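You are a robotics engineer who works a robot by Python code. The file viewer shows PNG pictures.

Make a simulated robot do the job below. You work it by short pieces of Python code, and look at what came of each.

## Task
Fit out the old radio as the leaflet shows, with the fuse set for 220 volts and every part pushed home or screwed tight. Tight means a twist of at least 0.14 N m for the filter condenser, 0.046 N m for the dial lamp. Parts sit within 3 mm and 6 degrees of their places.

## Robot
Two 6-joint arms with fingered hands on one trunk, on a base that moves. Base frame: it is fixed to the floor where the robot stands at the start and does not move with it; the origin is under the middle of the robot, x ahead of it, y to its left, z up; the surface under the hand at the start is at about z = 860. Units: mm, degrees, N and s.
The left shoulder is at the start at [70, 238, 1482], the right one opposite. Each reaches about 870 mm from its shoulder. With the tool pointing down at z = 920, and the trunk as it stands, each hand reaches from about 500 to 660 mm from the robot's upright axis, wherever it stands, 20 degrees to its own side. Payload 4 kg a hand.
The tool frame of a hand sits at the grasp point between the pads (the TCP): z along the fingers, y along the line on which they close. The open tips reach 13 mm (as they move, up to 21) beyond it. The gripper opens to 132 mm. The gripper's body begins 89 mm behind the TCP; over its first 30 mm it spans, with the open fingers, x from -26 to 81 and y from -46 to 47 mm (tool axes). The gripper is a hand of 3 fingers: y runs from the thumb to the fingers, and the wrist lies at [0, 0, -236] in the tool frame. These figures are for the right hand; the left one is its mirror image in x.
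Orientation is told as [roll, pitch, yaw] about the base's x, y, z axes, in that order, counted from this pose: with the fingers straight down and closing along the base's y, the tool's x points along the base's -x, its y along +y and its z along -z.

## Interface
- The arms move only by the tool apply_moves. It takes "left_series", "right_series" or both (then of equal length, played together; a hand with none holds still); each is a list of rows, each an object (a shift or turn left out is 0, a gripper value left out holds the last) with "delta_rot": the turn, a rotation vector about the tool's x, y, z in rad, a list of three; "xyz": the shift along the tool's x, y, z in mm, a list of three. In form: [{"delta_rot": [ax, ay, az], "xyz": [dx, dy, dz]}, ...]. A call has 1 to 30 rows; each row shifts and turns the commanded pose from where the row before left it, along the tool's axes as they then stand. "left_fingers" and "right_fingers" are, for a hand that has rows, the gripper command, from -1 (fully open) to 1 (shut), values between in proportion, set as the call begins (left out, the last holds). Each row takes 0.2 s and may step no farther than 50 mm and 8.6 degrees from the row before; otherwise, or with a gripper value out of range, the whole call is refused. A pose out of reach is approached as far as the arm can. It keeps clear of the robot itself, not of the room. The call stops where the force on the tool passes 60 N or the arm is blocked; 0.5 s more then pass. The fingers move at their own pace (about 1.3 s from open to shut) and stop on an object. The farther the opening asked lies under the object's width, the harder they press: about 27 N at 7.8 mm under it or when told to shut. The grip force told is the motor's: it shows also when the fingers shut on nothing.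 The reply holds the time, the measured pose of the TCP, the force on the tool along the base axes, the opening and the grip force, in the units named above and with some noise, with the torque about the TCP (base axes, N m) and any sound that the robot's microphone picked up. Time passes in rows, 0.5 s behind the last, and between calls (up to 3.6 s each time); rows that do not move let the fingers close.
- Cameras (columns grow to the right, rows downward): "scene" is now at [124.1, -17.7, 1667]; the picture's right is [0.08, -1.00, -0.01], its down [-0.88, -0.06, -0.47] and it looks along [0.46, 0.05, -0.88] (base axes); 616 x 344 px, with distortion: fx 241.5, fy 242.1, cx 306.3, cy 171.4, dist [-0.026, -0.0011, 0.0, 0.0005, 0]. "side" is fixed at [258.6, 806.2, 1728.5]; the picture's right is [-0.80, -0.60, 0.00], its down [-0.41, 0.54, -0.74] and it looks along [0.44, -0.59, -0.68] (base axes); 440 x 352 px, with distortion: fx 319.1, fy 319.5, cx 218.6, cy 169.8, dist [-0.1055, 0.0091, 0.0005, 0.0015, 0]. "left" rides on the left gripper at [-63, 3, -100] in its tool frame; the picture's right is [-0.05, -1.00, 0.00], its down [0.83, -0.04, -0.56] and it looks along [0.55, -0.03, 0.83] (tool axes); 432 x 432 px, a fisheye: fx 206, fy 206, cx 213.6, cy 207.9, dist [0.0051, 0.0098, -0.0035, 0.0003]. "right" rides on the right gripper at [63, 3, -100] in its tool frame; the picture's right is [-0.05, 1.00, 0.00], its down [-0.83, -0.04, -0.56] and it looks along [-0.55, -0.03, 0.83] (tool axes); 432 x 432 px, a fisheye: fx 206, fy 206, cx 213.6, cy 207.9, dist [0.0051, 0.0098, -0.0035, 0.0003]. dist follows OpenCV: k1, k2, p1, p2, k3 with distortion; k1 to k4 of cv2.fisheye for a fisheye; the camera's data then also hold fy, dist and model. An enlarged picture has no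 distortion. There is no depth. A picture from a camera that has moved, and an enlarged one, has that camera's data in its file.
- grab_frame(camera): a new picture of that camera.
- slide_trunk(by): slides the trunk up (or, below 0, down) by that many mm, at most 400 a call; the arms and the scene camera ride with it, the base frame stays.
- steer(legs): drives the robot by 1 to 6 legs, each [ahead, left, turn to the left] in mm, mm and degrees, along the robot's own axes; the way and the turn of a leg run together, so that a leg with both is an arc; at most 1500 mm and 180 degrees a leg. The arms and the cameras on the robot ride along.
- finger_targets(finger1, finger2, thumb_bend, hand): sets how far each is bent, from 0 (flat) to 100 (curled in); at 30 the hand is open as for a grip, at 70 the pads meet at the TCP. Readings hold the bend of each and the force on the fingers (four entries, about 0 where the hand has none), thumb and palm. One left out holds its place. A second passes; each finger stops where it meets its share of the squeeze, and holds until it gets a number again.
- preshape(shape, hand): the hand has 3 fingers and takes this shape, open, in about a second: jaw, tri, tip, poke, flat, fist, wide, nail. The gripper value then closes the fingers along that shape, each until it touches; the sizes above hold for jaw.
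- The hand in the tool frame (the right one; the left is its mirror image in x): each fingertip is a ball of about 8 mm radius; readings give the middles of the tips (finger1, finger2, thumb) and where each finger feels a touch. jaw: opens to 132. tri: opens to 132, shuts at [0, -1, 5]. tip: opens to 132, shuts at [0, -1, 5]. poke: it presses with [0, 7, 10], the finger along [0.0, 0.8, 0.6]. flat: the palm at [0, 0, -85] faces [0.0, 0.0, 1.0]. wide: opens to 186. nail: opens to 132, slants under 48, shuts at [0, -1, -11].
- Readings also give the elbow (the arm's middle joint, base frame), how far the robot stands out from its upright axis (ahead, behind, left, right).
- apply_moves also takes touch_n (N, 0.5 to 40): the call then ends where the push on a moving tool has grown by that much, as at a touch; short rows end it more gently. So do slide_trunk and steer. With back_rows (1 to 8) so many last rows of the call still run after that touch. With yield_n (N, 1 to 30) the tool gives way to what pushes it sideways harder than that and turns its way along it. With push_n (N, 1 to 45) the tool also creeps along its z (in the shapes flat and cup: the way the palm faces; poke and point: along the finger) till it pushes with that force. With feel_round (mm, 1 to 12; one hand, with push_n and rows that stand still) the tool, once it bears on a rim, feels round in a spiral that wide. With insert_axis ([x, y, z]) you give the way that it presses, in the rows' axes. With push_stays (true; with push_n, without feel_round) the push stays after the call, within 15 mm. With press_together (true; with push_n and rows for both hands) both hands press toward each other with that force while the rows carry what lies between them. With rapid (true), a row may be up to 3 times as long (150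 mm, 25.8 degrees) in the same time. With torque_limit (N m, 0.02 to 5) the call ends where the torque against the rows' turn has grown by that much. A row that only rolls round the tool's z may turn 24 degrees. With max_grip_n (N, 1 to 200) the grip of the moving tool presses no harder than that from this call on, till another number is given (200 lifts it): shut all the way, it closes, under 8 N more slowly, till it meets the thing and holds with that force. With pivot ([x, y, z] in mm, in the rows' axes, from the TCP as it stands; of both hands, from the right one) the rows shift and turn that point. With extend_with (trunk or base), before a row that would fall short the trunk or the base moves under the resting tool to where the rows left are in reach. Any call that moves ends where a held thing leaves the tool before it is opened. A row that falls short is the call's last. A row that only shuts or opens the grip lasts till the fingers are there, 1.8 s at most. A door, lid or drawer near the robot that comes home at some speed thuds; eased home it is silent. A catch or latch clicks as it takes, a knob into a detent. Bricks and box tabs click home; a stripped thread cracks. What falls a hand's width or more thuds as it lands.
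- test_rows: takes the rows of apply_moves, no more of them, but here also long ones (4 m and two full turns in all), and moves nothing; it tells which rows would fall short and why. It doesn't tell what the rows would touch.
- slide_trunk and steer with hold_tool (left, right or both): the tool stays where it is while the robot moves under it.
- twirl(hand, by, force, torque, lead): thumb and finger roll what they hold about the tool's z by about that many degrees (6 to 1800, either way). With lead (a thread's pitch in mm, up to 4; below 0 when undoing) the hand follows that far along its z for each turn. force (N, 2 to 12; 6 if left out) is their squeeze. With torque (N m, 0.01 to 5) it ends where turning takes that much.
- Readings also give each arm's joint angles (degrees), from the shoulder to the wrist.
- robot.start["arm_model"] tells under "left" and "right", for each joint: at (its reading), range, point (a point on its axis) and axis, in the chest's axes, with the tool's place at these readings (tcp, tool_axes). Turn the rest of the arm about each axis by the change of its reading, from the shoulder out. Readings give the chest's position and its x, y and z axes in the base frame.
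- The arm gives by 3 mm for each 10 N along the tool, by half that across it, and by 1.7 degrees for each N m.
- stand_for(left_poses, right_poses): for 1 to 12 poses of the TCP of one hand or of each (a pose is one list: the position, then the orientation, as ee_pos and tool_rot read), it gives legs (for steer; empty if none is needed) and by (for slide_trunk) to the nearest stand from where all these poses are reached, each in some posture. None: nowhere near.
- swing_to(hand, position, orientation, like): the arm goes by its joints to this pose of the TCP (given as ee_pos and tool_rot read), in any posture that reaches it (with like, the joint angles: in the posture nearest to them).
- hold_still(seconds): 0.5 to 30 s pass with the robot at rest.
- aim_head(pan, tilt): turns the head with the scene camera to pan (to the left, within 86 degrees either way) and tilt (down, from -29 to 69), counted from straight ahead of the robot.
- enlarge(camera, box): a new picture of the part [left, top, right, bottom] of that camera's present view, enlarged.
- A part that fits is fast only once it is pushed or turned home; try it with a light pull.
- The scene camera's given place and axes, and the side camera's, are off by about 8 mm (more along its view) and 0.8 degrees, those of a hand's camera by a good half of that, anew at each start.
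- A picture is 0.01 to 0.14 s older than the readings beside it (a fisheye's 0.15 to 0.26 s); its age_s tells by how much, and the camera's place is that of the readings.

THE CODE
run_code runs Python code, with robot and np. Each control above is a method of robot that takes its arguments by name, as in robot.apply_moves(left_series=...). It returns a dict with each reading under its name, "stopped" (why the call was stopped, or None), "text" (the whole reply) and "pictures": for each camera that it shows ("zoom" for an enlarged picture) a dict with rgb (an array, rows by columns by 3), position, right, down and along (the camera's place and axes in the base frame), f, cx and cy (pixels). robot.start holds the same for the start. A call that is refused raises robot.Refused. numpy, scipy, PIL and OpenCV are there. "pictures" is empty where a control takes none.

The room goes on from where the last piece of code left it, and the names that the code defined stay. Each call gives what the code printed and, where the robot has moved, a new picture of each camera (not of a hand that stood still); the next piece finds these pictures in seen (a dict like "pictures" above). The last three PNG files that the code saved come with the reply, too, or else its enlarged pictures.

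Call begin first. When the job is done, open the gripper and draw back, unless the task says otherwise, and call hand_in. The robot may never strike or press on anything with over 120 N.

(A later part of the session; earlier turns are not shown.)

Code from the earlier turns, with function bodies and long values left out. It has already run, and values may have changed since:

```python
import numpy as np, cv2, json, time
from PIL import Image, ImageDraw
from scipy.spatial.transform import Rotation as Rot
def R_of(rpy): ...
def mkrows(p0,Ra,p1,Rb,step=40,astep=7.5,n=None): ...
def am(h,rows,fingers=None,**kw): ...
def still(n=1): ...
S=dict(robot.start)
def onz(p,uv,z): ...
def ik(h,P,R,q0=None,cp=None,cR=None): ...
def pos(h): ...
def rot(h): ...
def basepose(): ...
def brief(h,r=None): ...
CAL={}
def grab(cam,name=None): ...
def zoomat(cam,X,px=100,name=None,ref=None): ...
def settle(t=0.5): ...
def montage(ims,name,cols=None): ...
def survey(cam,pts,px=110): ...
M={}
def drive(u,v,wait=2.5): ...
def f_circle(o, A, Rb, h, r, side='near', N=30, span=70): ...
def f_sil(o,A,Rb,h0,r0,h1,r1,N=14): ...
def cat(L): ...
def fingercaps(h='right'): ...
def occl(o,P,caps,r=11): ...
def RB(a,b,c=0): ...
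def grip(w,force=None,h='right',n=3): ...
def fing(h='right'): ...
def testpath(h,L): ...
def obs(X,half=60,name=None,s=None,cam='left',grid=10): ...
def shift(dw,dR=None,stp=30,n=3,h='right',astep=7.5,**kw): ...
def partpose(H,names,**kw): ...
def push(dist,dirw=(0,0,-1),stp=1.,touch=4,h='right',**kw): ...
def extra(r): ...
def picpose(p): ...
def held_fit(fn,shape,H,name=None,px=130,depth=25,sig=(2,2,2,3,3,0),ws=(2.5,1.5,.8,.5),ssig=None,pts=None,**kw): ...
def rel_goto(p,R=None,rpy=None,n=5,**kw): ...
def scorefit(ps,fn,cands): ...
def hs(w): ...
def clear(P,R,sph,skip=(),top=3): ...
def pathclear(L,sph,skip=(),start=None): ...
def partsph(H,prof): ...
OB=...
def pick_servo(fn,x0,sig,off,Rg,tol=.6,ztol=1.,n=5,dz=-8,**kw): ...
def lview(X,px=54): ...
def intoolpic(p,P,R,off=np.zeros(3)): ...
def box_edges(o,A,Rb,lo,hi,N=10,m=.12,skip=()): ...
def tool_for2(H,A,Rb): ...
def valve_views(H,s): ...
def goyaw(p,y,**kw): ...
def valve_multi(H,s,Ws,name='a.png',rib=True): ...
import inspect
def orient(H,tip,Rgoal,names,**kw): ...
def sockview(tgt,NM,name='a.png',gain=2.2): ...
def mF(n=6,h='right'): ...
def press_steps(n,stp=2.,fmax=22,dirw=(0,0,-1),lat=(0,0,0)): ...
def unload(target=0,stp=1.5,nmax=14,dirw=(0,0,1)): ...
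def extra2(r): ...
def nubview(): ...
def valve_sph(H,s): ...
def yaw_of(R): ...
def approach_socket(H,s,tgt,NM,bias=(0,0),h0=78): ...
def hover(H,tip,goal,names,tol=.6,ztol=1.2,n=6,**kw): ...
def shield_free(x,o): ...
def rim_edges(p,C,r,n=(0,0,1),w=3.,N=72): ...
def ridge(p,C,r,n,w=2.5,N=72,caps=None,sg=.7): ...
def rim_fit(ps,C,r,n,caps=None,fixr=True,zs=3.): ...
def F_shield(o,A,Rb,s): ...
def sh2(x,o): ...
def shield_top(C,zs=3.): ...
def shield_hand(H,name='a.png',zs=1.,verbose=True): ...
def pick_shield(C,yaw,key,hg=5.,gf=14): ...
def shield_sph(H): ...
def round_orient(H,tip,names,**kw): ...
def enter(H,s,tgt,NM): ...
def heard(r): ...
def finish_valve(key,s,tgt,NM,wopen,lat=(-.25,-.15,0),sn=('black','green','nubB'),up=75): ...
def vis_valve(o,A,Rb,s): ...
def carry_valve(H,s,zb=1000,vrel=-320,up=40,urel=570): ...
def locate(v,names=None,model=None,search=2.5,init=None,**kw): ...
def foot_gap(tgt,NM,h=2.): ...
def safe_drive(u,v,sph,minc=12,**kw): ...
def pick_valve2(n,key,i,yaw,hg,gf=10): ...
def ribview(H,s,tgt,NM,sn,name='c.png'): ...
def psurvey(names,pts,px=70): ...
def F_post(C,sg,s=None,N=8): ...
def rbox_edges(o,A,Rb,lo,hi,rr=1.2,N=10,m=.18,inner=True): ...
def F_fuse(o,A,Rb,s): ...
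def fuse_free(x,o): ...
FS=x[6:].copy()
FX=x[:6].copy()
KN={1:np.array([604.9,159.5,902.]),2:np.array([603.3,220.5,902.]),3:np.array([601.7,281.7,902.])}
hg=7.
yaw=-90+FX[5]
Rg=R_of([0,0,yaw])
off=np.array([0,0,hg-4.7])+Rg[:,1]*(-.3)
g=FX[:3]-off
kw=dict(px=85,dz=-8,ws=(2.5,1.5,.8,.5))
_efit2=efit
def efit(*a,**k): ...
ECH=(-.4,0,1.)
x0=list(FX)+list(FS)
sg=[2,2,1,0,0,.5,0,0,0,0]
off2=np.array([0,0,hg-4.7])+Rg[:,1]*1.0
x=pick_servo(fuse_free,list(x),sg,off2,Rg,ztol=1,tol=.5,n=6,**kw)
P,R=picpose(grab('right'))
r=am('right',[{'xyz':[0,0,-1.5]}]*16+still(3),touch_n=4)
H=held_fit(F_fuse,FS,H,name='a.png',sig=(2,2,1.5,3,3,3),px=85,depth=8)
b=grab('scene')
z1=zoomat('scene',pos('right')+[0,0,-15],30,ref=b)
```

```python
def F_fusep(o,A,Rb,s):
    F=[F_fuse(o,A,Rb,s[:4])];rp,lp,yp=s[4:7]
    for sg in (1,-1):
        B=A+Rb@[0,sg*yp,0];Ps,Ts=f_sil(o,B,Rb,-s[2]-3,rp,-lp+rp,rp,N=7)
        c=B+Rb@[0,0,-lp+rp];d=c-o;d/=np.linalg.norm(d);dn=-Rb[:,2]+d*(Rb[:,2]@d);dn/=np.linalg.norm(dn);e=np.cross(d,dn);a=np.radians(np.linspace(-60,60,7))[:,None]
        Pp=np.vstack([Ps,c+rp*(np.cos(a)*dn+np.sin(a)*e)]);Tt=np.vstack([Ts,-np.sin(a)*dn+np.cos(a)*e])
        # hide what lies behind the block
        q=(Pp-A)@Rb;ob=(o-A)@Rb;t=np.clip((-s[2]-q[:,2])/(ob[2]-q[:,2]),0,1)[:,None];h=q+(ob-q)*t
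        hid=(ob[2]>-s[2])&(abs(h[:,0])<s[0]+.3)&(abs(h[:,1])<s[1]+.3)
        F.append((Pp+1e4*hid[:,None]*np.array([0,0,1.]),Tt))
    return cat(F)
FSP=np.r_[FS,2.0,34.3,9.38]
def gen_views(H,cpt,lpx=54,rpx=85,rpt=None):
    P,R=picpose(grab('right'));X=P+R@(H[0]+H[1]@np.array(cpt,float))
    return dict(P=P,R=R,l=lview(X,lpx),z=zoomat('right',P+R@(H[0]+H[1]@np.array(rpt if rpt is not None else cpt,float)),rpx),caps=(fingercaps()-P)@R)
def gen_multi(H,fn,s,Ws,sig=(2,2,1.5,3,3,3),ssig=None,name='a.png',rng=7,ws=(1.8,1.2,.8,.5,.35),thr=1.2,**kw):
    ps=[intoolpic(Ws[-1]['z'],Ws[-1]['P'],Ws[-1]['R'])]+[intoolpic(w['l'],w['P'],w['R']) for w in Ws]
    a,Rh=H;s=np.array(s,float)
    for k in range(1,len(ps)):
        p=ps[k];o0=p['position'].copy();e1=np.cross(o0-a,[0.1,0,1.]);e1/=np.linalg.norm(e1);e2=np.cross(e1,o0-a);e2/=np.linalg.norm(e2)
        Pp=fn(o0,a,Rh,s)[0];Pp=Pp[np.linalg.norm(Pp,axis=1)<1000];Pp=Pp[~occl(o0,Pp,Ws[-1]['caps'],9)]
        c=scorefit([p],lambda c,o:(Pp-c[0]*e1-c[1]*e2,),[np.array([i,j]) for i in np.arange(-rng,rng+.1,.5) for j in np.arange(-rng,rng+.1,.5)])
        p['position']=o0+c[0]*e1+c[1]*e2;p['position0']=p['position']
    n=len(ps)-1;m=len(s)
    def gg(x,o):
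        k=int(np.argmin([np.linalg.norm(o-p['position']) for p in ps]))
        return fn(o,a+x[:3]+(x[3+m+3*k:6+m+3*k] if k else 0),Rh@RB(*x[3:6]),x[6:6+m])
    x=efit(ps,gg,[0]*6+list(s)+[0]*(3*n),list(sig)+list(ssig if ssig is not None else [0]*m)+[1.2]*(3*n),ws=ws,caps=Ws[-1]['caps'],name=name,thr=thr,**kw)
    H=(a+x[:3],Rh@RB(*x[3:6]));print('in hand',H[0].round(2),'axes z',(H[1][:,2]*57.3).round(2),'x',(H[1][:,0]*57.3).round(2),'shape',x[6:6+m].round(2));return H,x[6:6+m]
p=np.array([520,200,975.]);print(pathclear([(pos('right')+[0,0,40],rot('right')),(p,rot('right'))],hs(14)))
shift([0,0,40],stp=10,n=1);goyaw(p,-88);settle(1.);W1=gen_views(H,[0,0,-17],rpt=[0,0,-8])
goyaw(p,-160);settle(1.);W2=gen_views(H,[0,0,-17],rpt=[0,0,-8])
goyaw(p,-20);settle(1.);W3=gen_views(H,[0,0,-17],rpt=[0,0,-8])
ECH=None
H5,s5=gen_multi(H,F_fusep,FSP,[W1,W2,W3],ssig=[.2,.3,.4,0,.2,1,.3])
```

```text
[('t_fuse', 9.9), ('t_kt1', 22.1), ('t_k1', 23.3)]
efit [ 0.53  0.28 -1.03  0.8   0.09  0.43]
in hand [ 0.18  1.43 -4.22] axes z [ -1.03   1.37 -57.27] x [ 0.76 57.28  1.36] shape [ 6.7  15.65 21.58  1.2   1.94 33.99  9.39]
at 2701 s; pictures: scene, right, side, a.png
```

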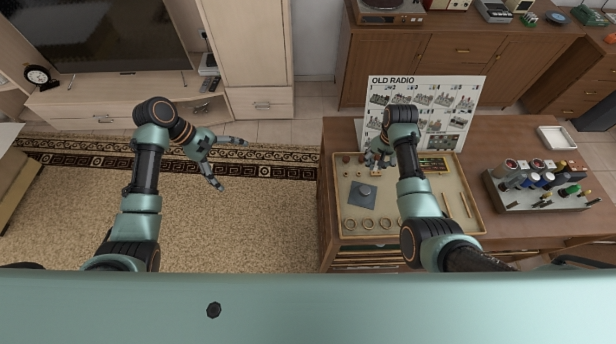

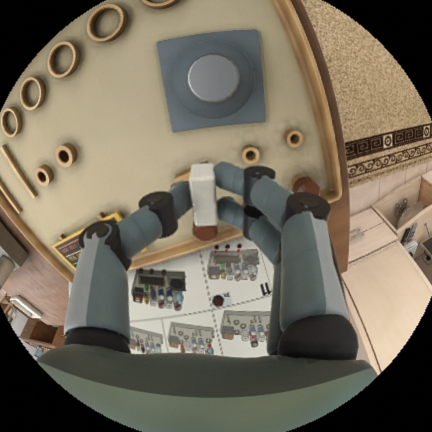

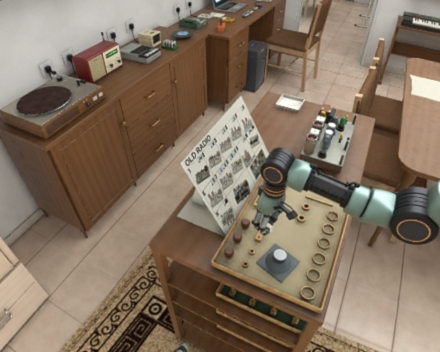

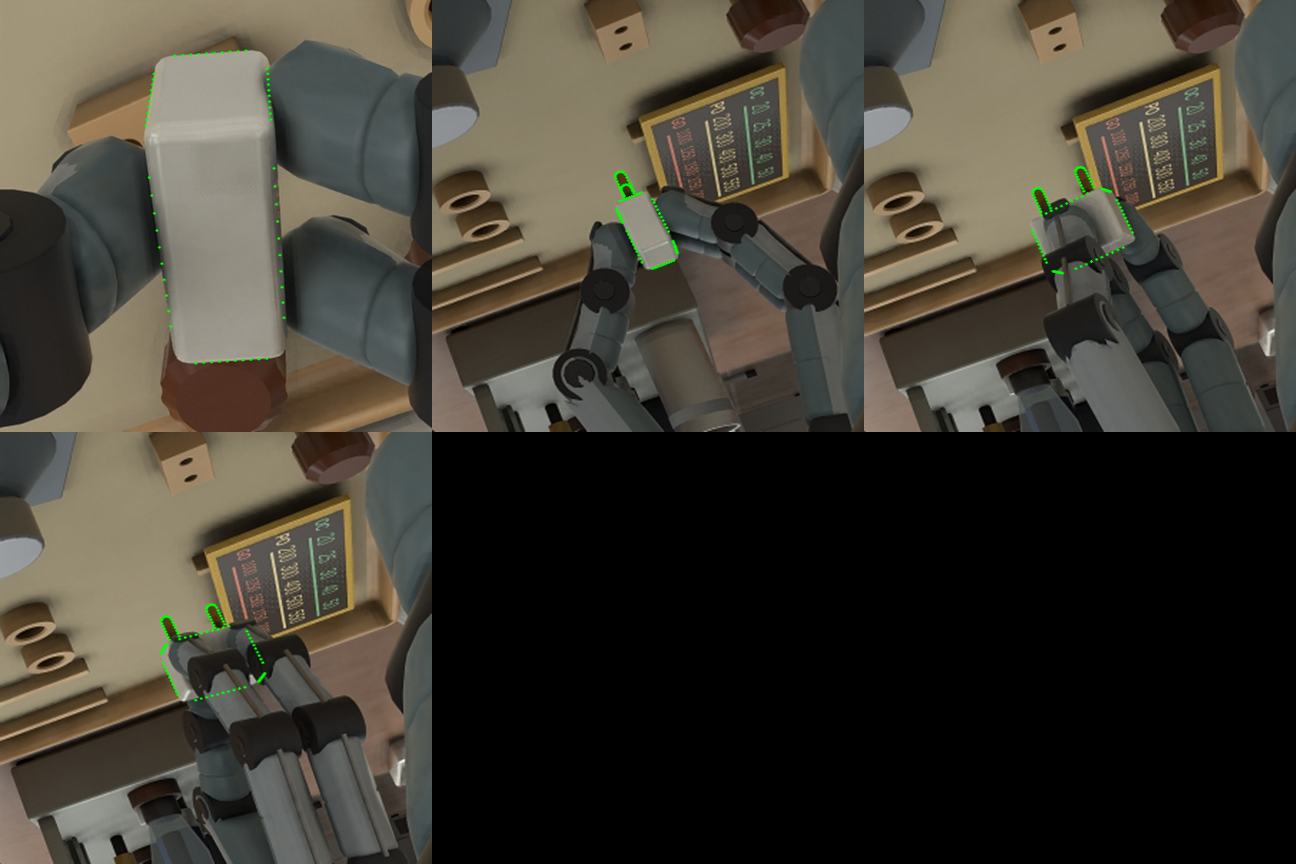

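```python
H=H5;FSP=s5;del OB['t_fuse'];OB['t_fh']=('box',548,172,10,20,1.5,865,879.5)
b=basepose();goyaw([b[0]+555,b[1]-340,1075],-88.5);brief('right')
sph=np.vstack([hs(14),partsph(H,[(-12,17),(-26,12)])])
safe_drive(-45,-175,sph)
tgt=(np.array(M['f0'][0])+np.array(M['f220'][0]))/2;print(tgt);RGF=RB(0,0,1.55);NM=['f110','f130','nubB']
TIP=[0,0,-FSP[5]]
P,Rg=tool_for2(H,tgt+[0,0,25+FSP[5]],RGF);P2,_=tool_for2(H,tgt+[0,0,FSP[2]],RGF)
L=[(np.r_[P[:2],1070],Rg),(P,Rg),(P2,Rg)];t=testpath('right',L);c=pathclear(L,hs(14));print(t,c)
if 'every' in t:
    rel_goto(L[0][0],Rg,stp=15,n=1);rel_goto(P,Rg,stp=15)
    DINIT=np.array([0,0,0.])
    A,Rb,v=partpose(H,NM+['f0']);print(A+Rb@TIP-tgt,Rb[:2,2]*57.3)
    H6=held_fit(F_fuse,FSP[:4],H,name='a.png',sig=(1,1,.3,1,1,2),px=85,depth=8,ws=(1,.6,.4))
    b=grab('scene');z1=zoomat('scene',tgt+[0,0,15],30,ref=b);Image.fromarray(z1['rgb']).save('b.png')
```

```text
right t 2703.9 pos [ 525.1   98.7 1075.4] rot [ -0.    0.2 -88.1] F [ 0.2  0.7 -0.2] M [-0.02 -0.02 -0.01] w 10.7 g 13.3 stop None
drive clear [('vn_blue', 44.5), ('vn_black', 53.5), ('sh_red1', 60.6)]
base [ -36.18 -176.63    0.2 ]
[ 524.43 -548.76  965.69]
every row is in reach [('fusepanel', 2.2), ('trafo', 11.2), ('v_amber', 40.9)]
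right t 2711.8 pos [ 521.3 -547.4 1070.9] rot [  1.8  -0.8 -89.4] F [ 1.2  1.  -0.4] M [ 0.01 -0.   -0.04] w 10.7 g 13.7 stop None
right t 2713.7 pos [ 524.7 -548.7 1019.3] rot [  1.1  -1.3 -89.4] F [-0.3  0.2  0.5] M [0.03 0.01 0.  ] w 10.7 g 14.2 stop None
   | right_mean force: [0.23, -0.1, -0.23]
locate d [-1.79  1.35 -1.27] rot [0.01 0.   0.01] {'f110': 1.0, 'f130': 1.0, 'f0': 1.0}
[ 0.32  1.16 24.47] [0.31 0.29]
efit [-0.02  0.12 -0.01 -0.02 -0.05  0.04]
in hand [ 0.16  1.55 -4.23] axis [ -1.01   1.32 -57.28]
at 2714 s; pictures: scene, right, left, side, a.png, b.png
```

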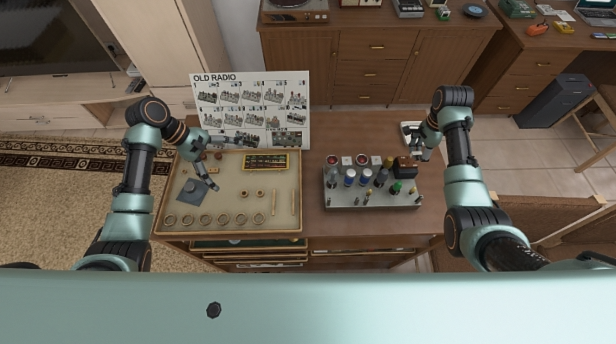

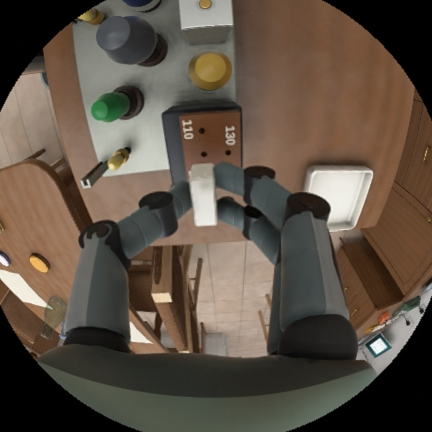

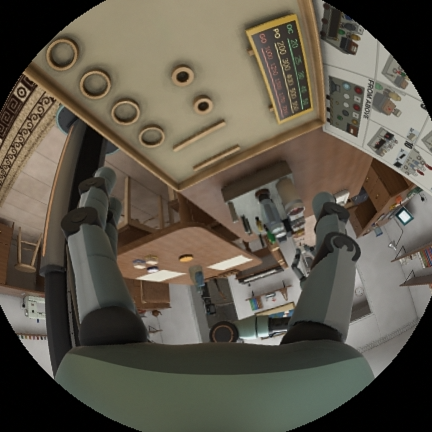

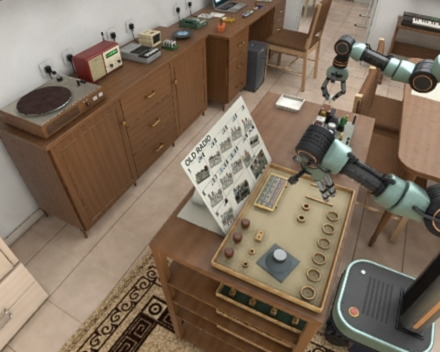

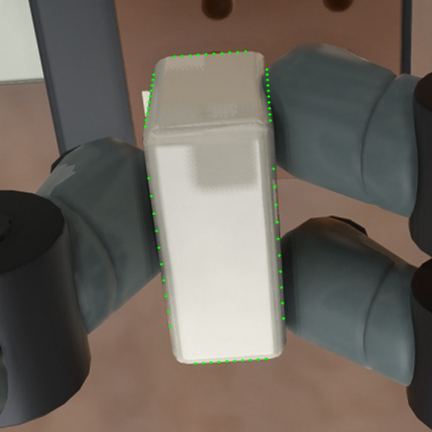

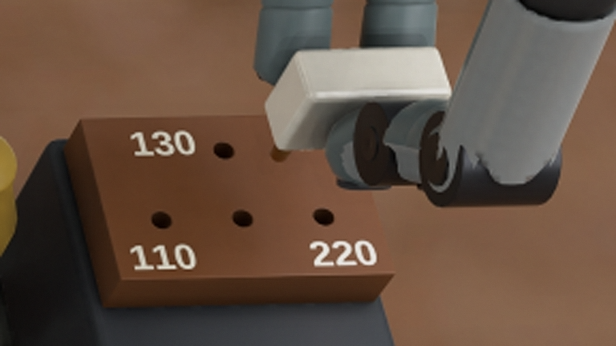

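```python
NM=['f110','f130']
orient(H,TIP,RGF,NM+['f0'])
hover(H,TIP,tgt+[0,0,12],NM,tol=.6,ztol=1.5)
orient(H,TIP,RGF,NM)
hover(H,TIP,tgt+[0,0,2],NM,tol=.3,ztol=.8,n=8,sp=1.5)
A,Rb,v=partpose(H,NM,sp=1.5);print(A+Rb@TIP-tgt,Rb[:2,2]*57.3,np.degrees(np.arctan2(Rb[1,0],Rb[0,0])))
b=grab('scene');z1=zoomat('scene',tgt+[0,0,5],22,ref=b);Image.fromarray(z1['rgb']).save('b.png')
obs(tgt+[0,0,8],25,'c.png',grid=5)
```

```text
orient [ 0.29 -0.31  0.07]
 hover err [  0.4   -1.39 -12.41] tilt [0.21 0.3 ] d [ 0.4  0.9 -0.3]
 hover err [ 1.23  0.2  -1.68] tilt [0.13 0.2 ] d [-0.9  0.9 -0.3]
 hover err [ 0.46 -0.22 -0.19] tilt [-0.05  0.16] d [-1.   1.3 -0.1]
 orient [ 0.16  0.05 -0.27]
 hover err [  0.49  -0.18 -10.31] tilt [-0.04  0.15] d [-1.   1.4  0. ]
 hover err [-0.46  0.96 -1.93] tilt [-0.03  0.28] d [-1.   1.2 -0.1]
 hover err [ 0.13  0.6  -0.93] tilt [-0.01  0.14] d [-0.5  1.1 -0.6]
 hover err [-0.27  0.26  0.1 ] tilt [0.02 0.13] d [-1.1 -0.5  0. ]
 hover err [ 0.3  -0.02  0.22] tilt [0.09 0.22] d [-0.8  0.7 -0.8]
 hover err [-0.3  -0.43 -0.29] tilt [0.09 0.22] d [-0.8  0.8 -0.7]
 hover err [-0.26 -0.39 -0.35] tilt [0.09 0.23] d [-0.8  0.8 -0.6]
 hover err [-0.67  0.41  1.24] tilt [0.05 0.13] d [-0.8  1.  -0.2]
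locate d [-0.75  1.01 -0.17] rot [ 0.   -0.   -0.04] {'f110': 1.0, 'f130': 0.6}
[ 0.67 -0.4   0.78] [0.05 0.13] 1.7324599512215324
at 2730 s; pictures: scene, right, side, b.png, c.png
```

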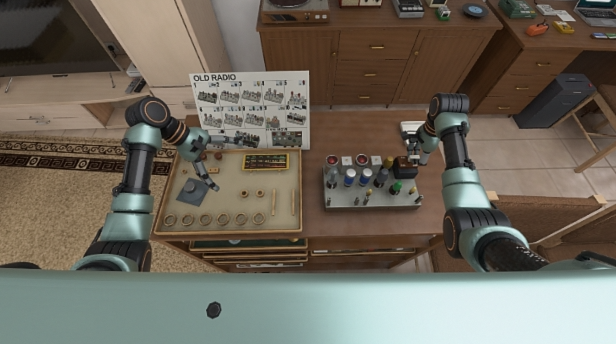

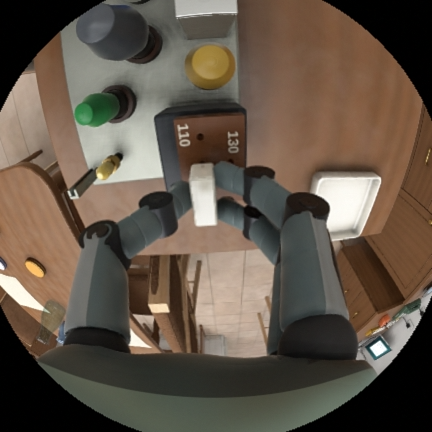

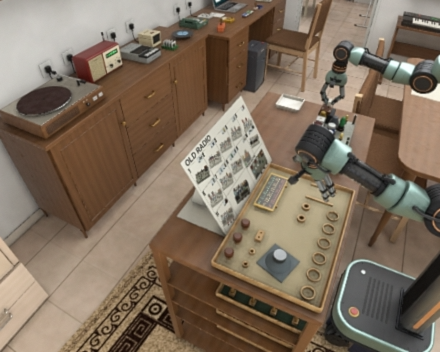

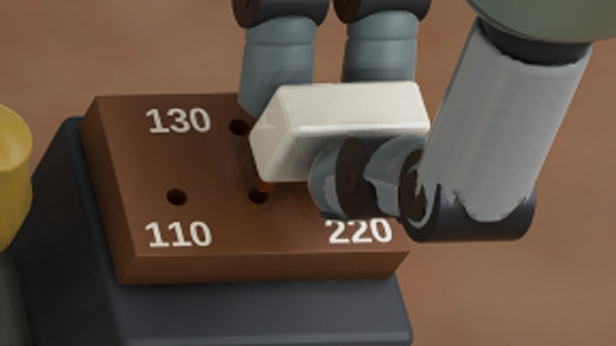

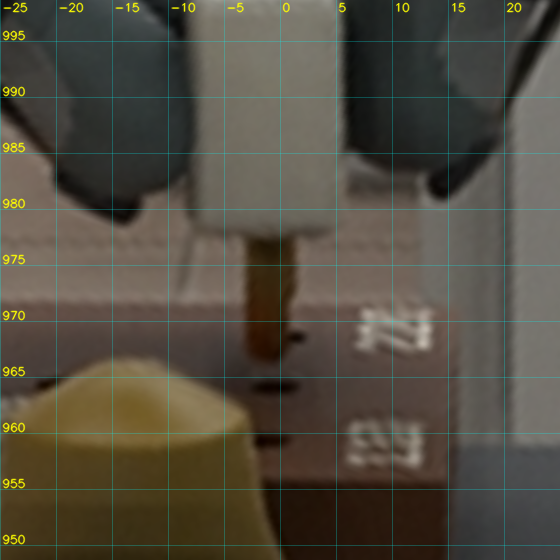

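```python
hover(H,TIP,tgt+[0,0,1.],NM,tol=.4,ztol=1.2,n=8,sp=1.5)
z0=pos('right')[2]
r=push(15,stp=.5,touch=4);print('down',z0-pos('right')[2]);fing()
H6=held_fit(F_fuse,FSP[:4],H,name='a.png',sig=(1,1,1,2,2,2),px=85,depth=8,ws=(1.5,1,.6,.4))
A,Rb,v=partpose(H6,['f110'],sp=1.);print(A+Rb@TIP-tgt,Rb[:2,2]*57.3,np.degrees(np.arctan2(Rb[1,0],Rb[0,0])))
obs(tgt+[0,0,8],25,'c.png',grid=5)
```

```text
hover err [-0.67  0.41  0.24] tilt [0.05 0.13] d [-0.8  1.  -0.2]
 hover err [-0.09  0.13 -0.93] tilt [0.05 0.16] d [-0.7  1.5  0. ]
right t 2738.1 pos [ 525.2 -549.8  981.8] rot [  1.2  -1.  -89.2] F [-0.5  0.2  0.2] M [-0.   -0.01  0.  ] w 10.7 g 14.0 stop None
down 16.0
tip w 10.7 bend [67.0, 67.0, 67.0] tips [[12.4, 12.2, 5.6], [-12.4, 13.3, 5.2], [0.3, -13.0, 3.2]] ff [6.4, 6.1, 0.0, 0.0, 13.2, 0.1] g 14.0
efit [ 0.41  0.23 -0.15 -1.43  0.67  0.28]
in hand [ 0.58  1.65 -4.37] axis [  0.41   2.02 -57.26]
locate d [-1.09 -0.27 -0.29] rot [-0.    0.02 -0.01] {'f110': 1.0}
[ -0.3   -1.06 -13.08] [0.78 1.65] 1.992343970392057
at 2738 s; pictures: scene, right, side, a.png, c.png
```

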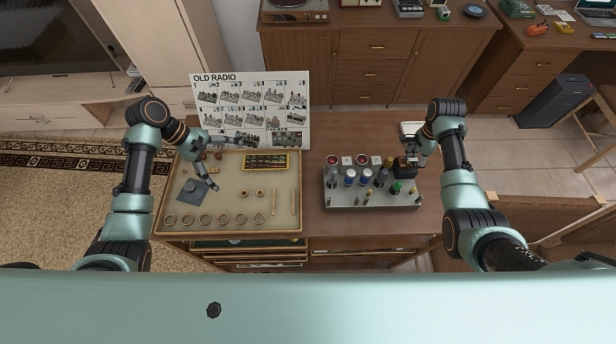

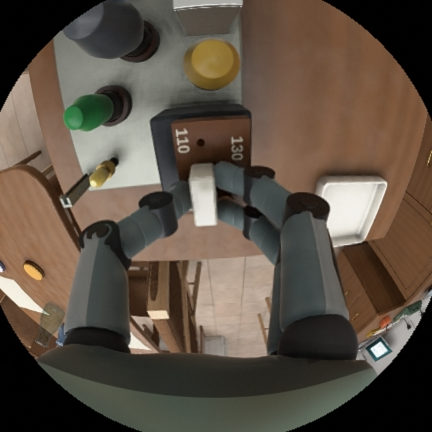

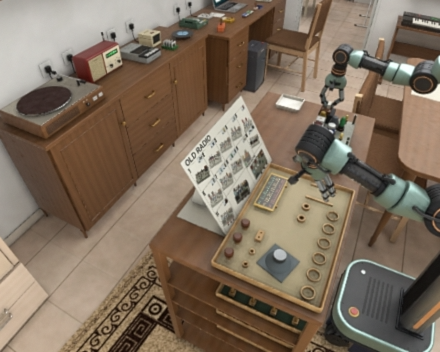

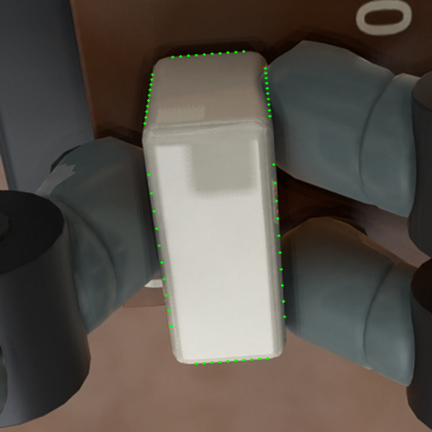

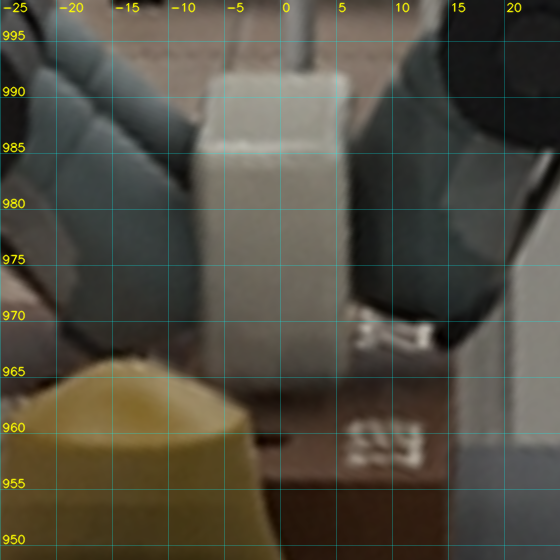

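```python
r=press_steps(8,1.5,10.,lat=np.array([-.1,0,0]))
print(S.get('right_touch'))
obs(tgt+[0,0,8],25,'c.png',grid=5)
```

```text
0 [ 525.4 -549.6  981.6] [-0.8 -0.9  2.1] w 11.0 [6.5, 6.0, 0.0, 0.1, 13.5]
1 [ 525.1 -549.5  981.6] [-0.8 -1.1  4.3] w 11.0 [6.7, 6.6, 0.0, 0.0, 13.9]
['heard: snap']
[[10.8, 7.1, 5.6], [-11.3, 7.3, 4.3], [0.2, -7.4, 4.1]]
at 2741 s; pictures: scene, side, c.png
```

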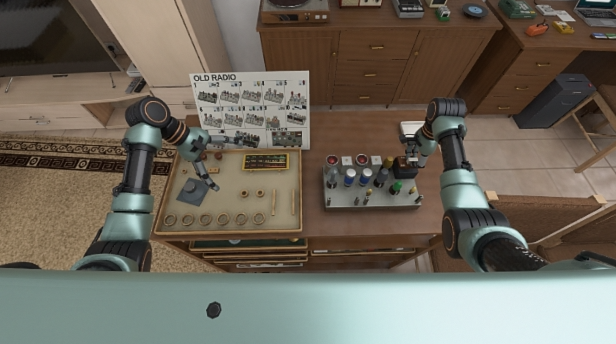

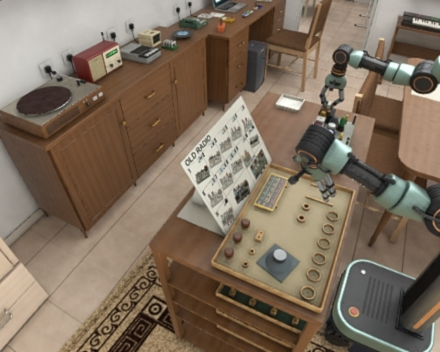

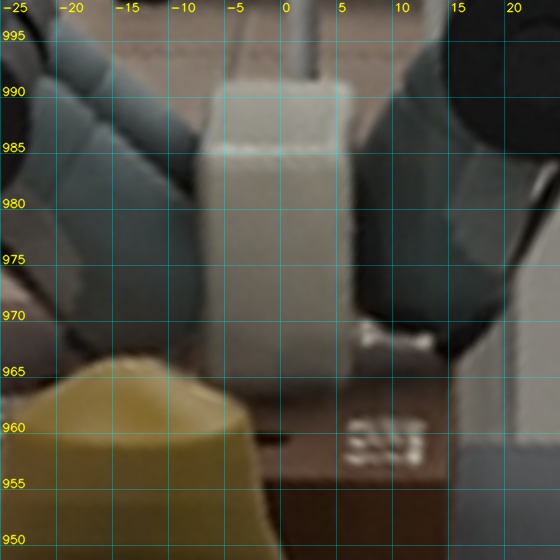

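```python
r=press_steps(4,1.5,8.)
print(S.get('right_touch'))
unload(-3.)
grip(26,n=6);brief('right');fing()
r=shift([0,0,60],stp=8,n=3,touch_n=4);brief('right');extra(r)
v=survey('right',[M['f110'][0],M['f130'][0],tgt+[0,0,12]],80);locate(v,['f110','f130'],sp=1.5)
x=efit([v[-1]],fuse_free,list(tgt+[0,0,21.6])+[0,0,1.5]+list(FSP[:4]),[1,1,1,1,1,2,0,0,0,0],ws=(1.5,1,.6,.4),name='a.png',ch=(-.4,0,1.));print(x[:3]-tgt)
OB['fuse']=('box',tgt[0],tgt[1],7,16,1.5,960,988)
b=grab('scene');z1=zoomat('scene',tgt+[0,0,5],22,ref=b);Image.fromarray(z1['rgb']).save('b.png')
obs(tgt+[0,0,8],25,'c.png',grid=5)
```

```text
0 [ 523.3 -550.2  981.4] [-1.  -1.1  8. ] w 11.4 [7.1, 6.9, 0.0, 0.1, 14.8]
[[10.8, 6.5, 5.0], [-12.2, 7.3, 3.3], [-0.2, -6.8, 4.1]]
 unload [ 524.5 -549.7  980.5] [ 1.  -1.3  0.6]
 unload [ 524.4 -549.7  980.7] [ 2.1 -0.8 -1.5]
 unload [ 524.4 -549.7  980.9] [ 1.7 -0.4 -4.4]
right t 2748.7 pos [ 524.5 -550.6  982.2] rot [  1.4  -0.9 -89.5] F [0.2 0.2 0.6] M [-0.   -0.02  0.  ] w 25.8 g 0.1 stop None
tip w 25.8 bend [62.0, 63.0, 62.0] tips [[11.4, 20.4, 5.0], [-12.3, 20.0, 4.9], [0.4, -21.3, 4.1]] ff [0.1, 0.1, 0.0, 0.1, 0.0, 0.0] g 0.1
right t 2751.9 pos [ 523.4 -550.5 1043.7] rot [  1.4  -0.9 -89.5] F [-0.  -0.2 -0.9] M [-0.02 -0.01  0.01] w 25.9 g 0.0 stop None
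   | right_mean force: [-0.39, 0.12, -0.23]
locate d [-1.06  1.01 -1.06] rot [ 0.02  0.01 -0.01] {'f110': 1.0, 'f130': 1.0}
efit [ 524.44 -548.93  987.03    0.14   -0.58    1.87]
[ 0.   -0.17 21.34]
at 2752 s; pictures: scene, right, side, a.png, b.png, c.png
```

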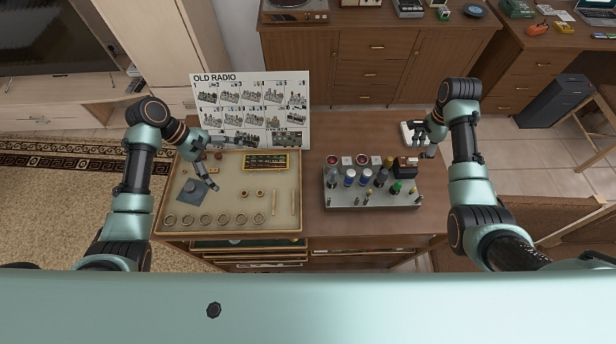

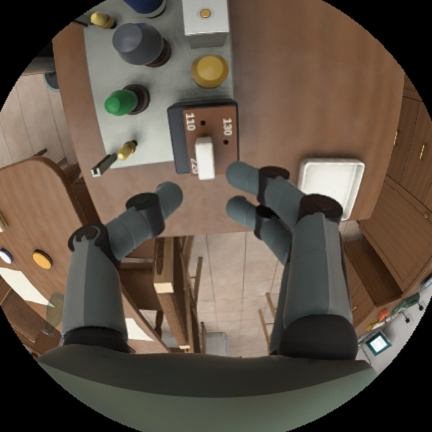

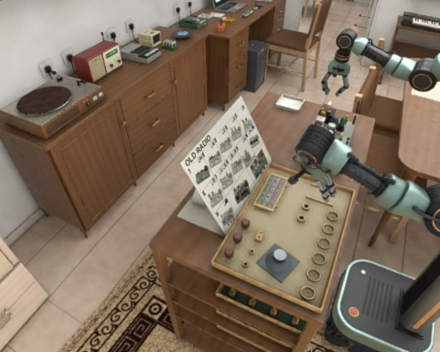

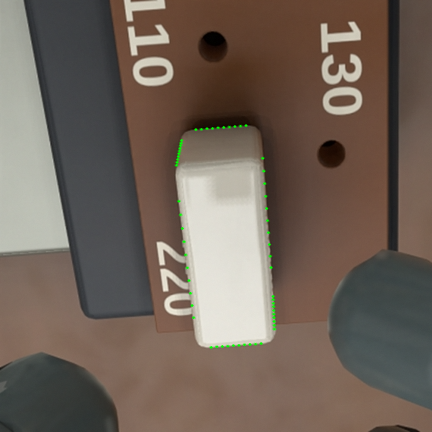

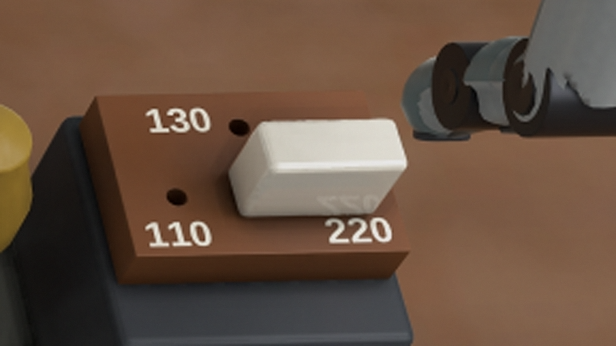

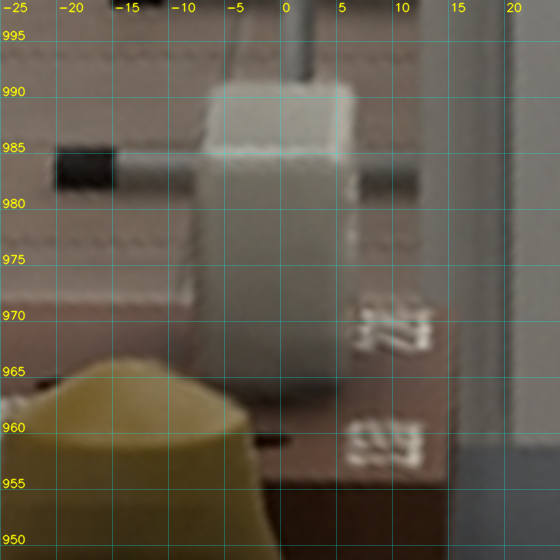

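```python
b=basepose();goyaw([b[0]+555,b[1]-330,1075],0);grip(100,n=3)
safe_drive(-70,505,hs(100))
c=np.array([460,230,885.]);SPV=[]
for y,dp in ((0,[0,0,100]),(-90,[0,0,100]),(-180,[0,0,100])):
    L=[(c+dp,R_of([0,0,y]))];print(testpath('right',L)[:80],pathclear(L,hs(100)))
    goyaw(c+dp,y);settle(1.2);SPV.append(survey('right',[c],150))
montage([v[1]['rgb'] for v in SPV],'a.png',3)
obs(c,65,'b.png',grid=5,s=8)
```

```text
drive clear [('vn_blue', 56.0), ('vn_black', 70.5), ('fuse', 74.4)]
base [-68.99 498.99  -0.6 ]
every row is in reach [('t_spk', 72.0), ('t_spkc', 94.3), ('rimL', 94.4)]
every row is in reach [('t_spk', 72.0), ('t_spkc', 94.3), ('t_lh1', 95.6)]
every row is in reach [('t_spk', 71.1), ('t_fh', 92.6), ('t_spkc', 93.1)]
at 2775 s; pictures: scene, right, left, side, a.png, b.png
```

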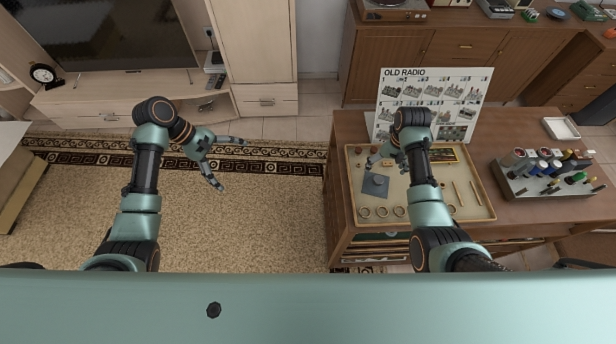

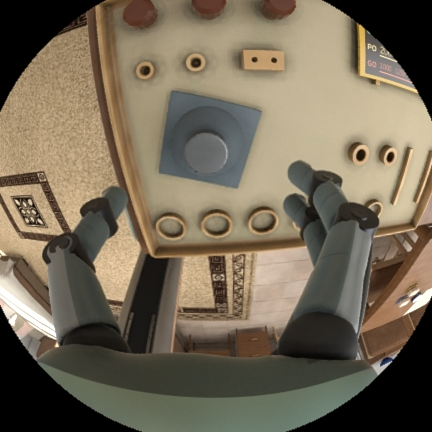

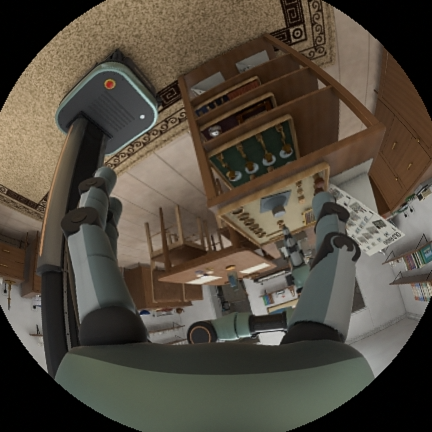

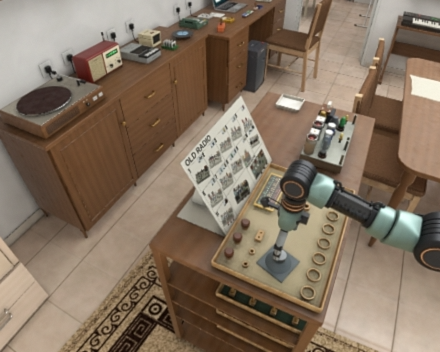

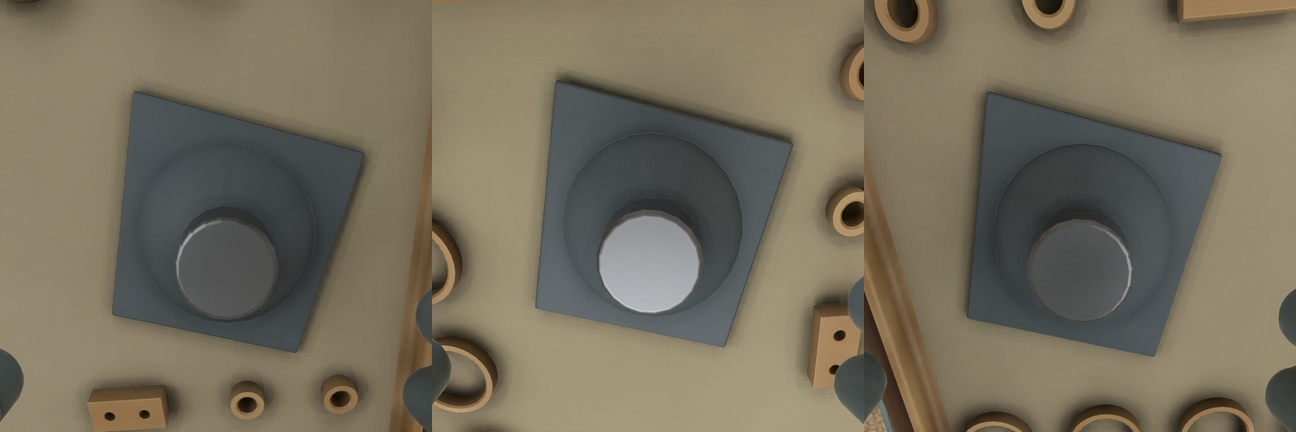

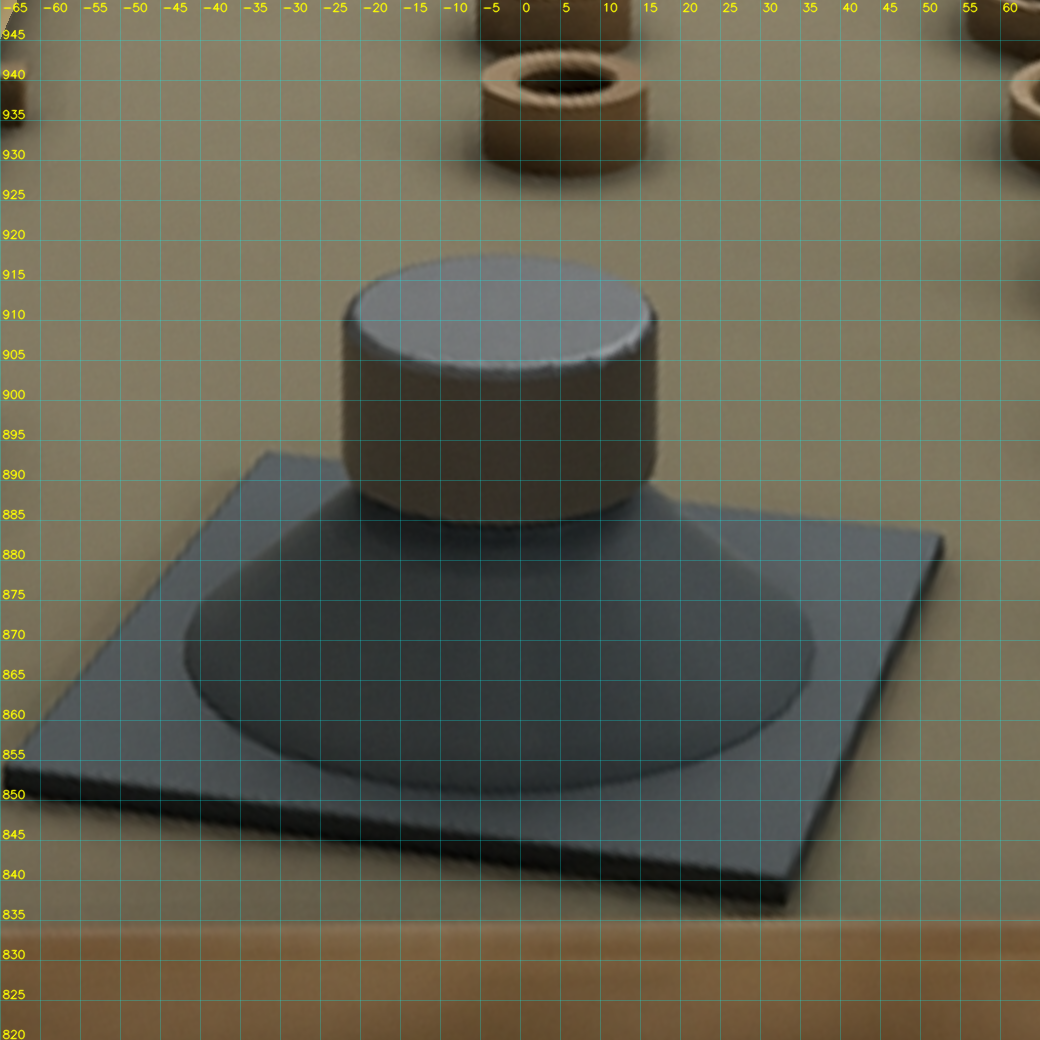

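```python
def seg_hidden(o,P,A,Rb,prof):
    # points hidden by a solid of revolution about body z; prof = (heights, radii)
    q=(P-A)@Rb;ob=(o-A)@Rb;d=ob-q;d/=np.linalg.norm(d,axis=1)[:,None];t=np.arange(1.5,90,1.5)
    Q=q[:,None]+t[None,:,None]*d[:,None];r=np.interp(Q[...,2],prof[0],prof[1],left=-1,right=-1)
    return (np.hypot(Q[...,0],Q[...,1])<r-.4).any(1)
def plate_hidden(o,P,A,Rb,a,b,z0,z1):
    q=(P-A)@Rb;ob=(o-A)@Rb;zm=(z0+z1)/2
    cross=(q[:,2]-zm)*(ob[2]-zm)<0;t=(zm-q[:,2])/(ob[2]-q[:,2]+1e-9);h=q+(ob-q)*t[:,None]
    return cross&(abs(q[:,2]-zm)>(z1-z0)/2+.3)&(abs(h[:,0])<a+.3)&(abs(h[:,1])<b+.3)
def F_spk(o,A,Rb,s):
    # origin: middle of the face; z toward the magnet
    a,b,t,rc,r2,h1,h2,rm=s
    E=box_edges(o,A,Rb,[-a,-b,0],[a,b,t],N=16,m=.04)
    ob=Rb.T@(o-A);keep=np.ones(len(E[0]),bool);keep[8*16:]=False
    F=[f_circle(o,A,Rb,t,rc,'all',N=48),f_circle(o,A,Rb,h2-.6,rm-.3,'all',N=36),f_sil(o,A,Rb,h1+1,rm,h2-2,rm,N=6),f_circle(o,A,Rb,h1,rm,N=14,span=65)]
    G=cat(F);hid=plate_hidden(o,G[0],A,Rb,a,b,0,t);hid[:48]|=ob[2]<t+2
    P=np.vstack([E[0][keep],G[0]]);T=np.vstack([E[1][keep],G[1]]);hid=np.r_[np.zeros(keep.sum(),bool),hid]
    hid|=seg_hidden(o,P,A,Rb,([t,h1,h1+.01,h2],[rc,r2,rm,rm]))
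    return P+1e4*hid[:,None]*(o-A)/np.linalg.norm(o-A),T
def spk_free(x,o): return F_spk(o,x[:3],RB(*x[3:6]),x[6:])
ps=[v[1] for v in SPV]
print(onz(ps[0],np.array([[135,93],[363,154],[297,352],[113,314]]),869))
x0=np.array([461,230,865.5,0,0,-15,47.5,47.5,3.5,39.5,16.5,25.5,45,19.7])
cands=[x0+np.r_[i,j,0,0,0,k,np.zeros(8)] for i in np.arange(-4,4.1,2) for j in np.arange(-4,4.1,2) for k in np.arange(-6,6.1,2)]
x0=scorefit(ps,lambda c,o:(lambda P:(P[0][np.linalg.norm(P[0]-c[:3],axis=1)<200],))(spk_free(c,o)),cands);print(x0)
x=efit(ps,spk_free,x0,[3,3,1,0,0,3,2,2,.5,1,0,1,2,1],ws=(3,2,1.2,.7,.5),po=.7,name='a.png');print(x)
```

```text
[[402.77 200.17 869.  ]
 [428.08 290.21 869.  ]
 [518.44 265.41 869.  ]
 [493.   174.55 869.  ]]
[459.  232.  865.5   0.    0.  -15.   47.5  47.5   3.5  39.5  16.5  25.5  45.   19.7]
efit [459.64 232.25 866.59   0.     0.   -15.79]
[459.64 232.25 866.59   0.     0.   -15.79  47.41  47.93   3.22  38.8   16.5   26.93  45.29  19.36]
at 2775 s; pictures: a.png
```

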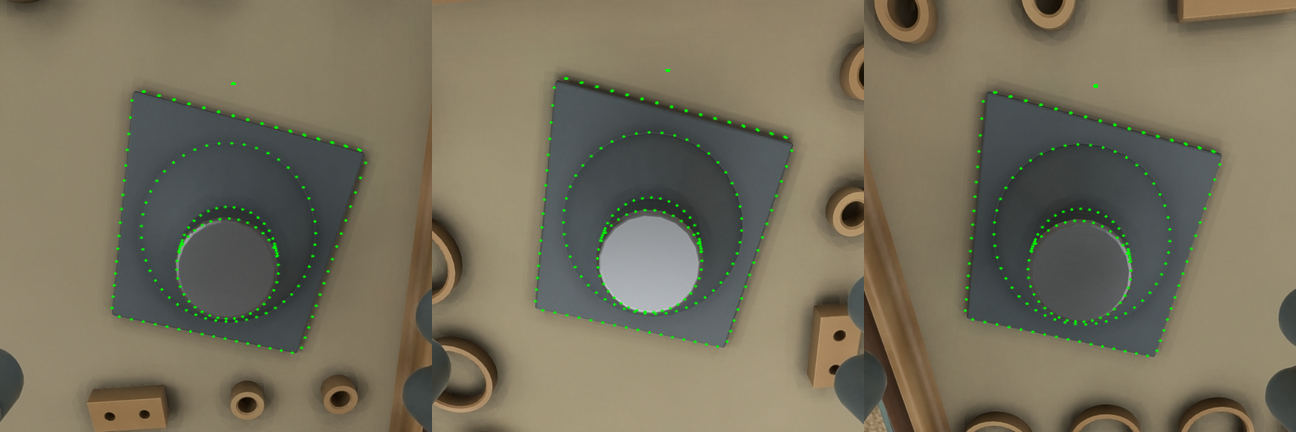

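```python
x0=x.copy();x0[6:8]=47.0;x0[8]=3.5;x0[1]=231.7;x0[0]=459.9
x=efit(ps,spk_free,x0,[1,1,1,0,0,1,.7,.7,.3,1,0,1,1,.5],ws=(.7,.5,.4),po=.6,name='a.png');print(x)
SPX=x[:6].copy();SPS=x[6:].copy()
print(S['left_joint angles'],S['left_shape'],S['left_width'],pos('left'),S['left_tool_rot'],S['chest position'])
print(robot.start['arm_model']['left'])
print(CAL.keys())
```

```text
efit [459.7  231.75 867.23   0.     0.   -15.77]
[459.7  231.75 867.23   0.     0.   -15.77  47.23  47.02   3.2   39.03  16.5   23.4   44.5   18.89]
[16.1, 18.0, 0.0, 93.3, 49.4, -106.3, 160.1] jaw 131.7 [ 426.54  715.42 1072.5 ] [-15.8, 25.5, 63.3] [-136.4, 484.8, 1487.5]
{'at': [29.64, 7.96, 0.0, 84.59, 8.33, -114.13, 89.5], 'range': [[-66.0, 170.0], [-23.0, 147.0], [0.0, 0.0], [2.0, 144.0], [-164.0, 164.0], [-115.0, 115.0], [-172.0, 172.0]], 'point': [[65.4, 188.5, -4.2], [65.4, 258.2, -5.2], [112.7, 270.4, -88.0], [249.2, 299.0, -266.3], [353.3, 304.6, -251.6], [548.5, 308.6, -162.8], [548.8, 307.2, -217.8]], 'axis': [[0.0, -0.9999, 0.0139], [0.8676, 0.0069, 0.4973], [0.0, 0.0, 0.0], [0.0688, -0.992, -0.1063], [-0.9101, -0.0188, -0.4139], [0.0089, -0.9996, 0.0258], [-0.0059, 0.0257, 0.9997]], 'slides': [False, False, False, False, False, False, False], 'tcp': [549.9, 302.6, -399.0], 'tool_axes': [[-1.0, -0.0003, -0.0059], [-0.0001, 0.9997, -0.0257], [0.0059, -0.0257, -0.9997]]}
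dict_keys(['right'])
at 2775 s; pictures: a.png
```

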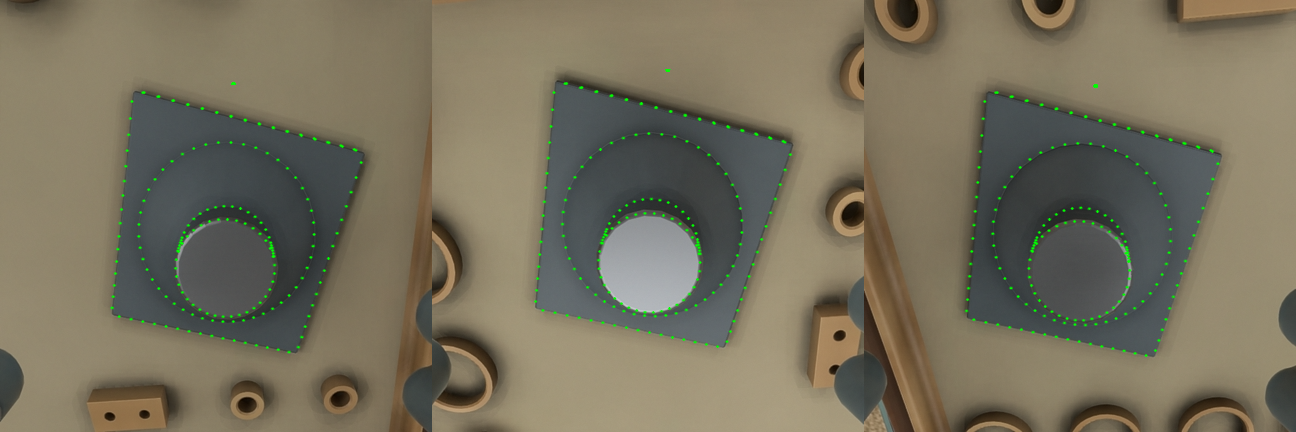

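```python
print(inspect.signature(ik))
def Rx(a): return Rot.from_euler('x',a,degrees=True).as_matrix()
def Ry(a): return Rot.from_euler('y',a,degrees=True).as_matrix()
def Rz(a): return Rot.from_euler('z',a,degrees=True).as_matrix()
def rows_for(h,L,step=70,astep=20):
    rows=[];p=pos(h);R=rot(h)
    for q,Q in L:
        rows+=mkrows(p,R,q,Q,step=step,astep=astep);p=np.array(q,float);R=Q
    return rows
b=basepose();B=np.array([b[0],b[1],0])
for al in (35,45,55):
  for ur in (480,540):
    for vr in (-80,-30,20):
        C=B+[ur,vr,960];n=Rx(-al)@[0,0,1.];t=Rx(-al)@[0,-1.,0]
        RL=Rx(-al)@R_of([0,0,-90]);PL=C+n*41
        RR=Rx(90-al)@R_of([0,0,0]);PR=C+t*46
        tl=testpath('left',[(B+[530,270,1000],R_of([0,0,0])),(B+[530,270,1000],R_of([0,0,-90])),(PL,RL)])
        tr=testpath('right',[(B+[540,-300,1020],R_of([0,0,-90])),(B+[540,-300,1020],R_of([0,0,0])),(PR+t*60,RR),(PR,RR)])
        print(al,ur,vr,'L',tl[:5] if 'every' in tl else tl[27:110],'| R',tr[:5] if 'every' in tr else tr[27:110])
print(RL[:,2],RR[:,2],RR[:,1],n,t)
```

```text
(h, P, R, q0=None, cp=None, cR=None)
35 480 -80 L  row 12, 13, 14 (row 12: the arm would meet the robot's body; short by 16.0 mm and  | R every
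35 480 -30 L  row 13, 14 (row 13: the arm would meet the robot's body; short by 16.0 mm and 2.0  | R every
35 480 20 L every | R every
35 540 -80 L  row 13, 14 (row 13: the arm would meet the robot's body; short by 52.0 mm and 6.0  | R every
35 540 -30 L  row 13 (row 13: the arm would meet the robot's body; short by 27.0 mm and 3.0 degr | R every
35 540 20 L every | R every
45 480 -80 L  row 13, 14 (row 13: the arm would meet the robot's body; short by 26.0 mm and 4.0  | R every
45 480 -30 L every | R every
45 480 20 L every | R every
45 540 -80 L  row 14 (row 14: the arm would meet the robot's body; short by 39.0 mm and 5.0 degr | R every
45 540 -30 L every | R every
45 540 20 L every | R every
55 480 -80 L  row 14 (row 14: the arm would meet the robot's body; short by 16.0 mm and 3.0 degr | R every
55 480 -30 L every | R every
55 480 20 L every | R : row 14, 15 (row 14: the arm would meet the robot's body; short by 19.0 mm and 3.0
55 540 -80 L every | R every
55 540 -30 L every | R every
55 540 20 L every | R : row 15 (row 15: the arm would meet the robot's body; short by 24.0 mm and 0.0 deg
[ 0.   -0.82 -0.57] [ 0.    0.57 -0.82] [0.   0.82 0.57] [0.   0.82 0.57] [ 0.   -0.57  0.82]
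at 2775 s; pictures: scene, side
```

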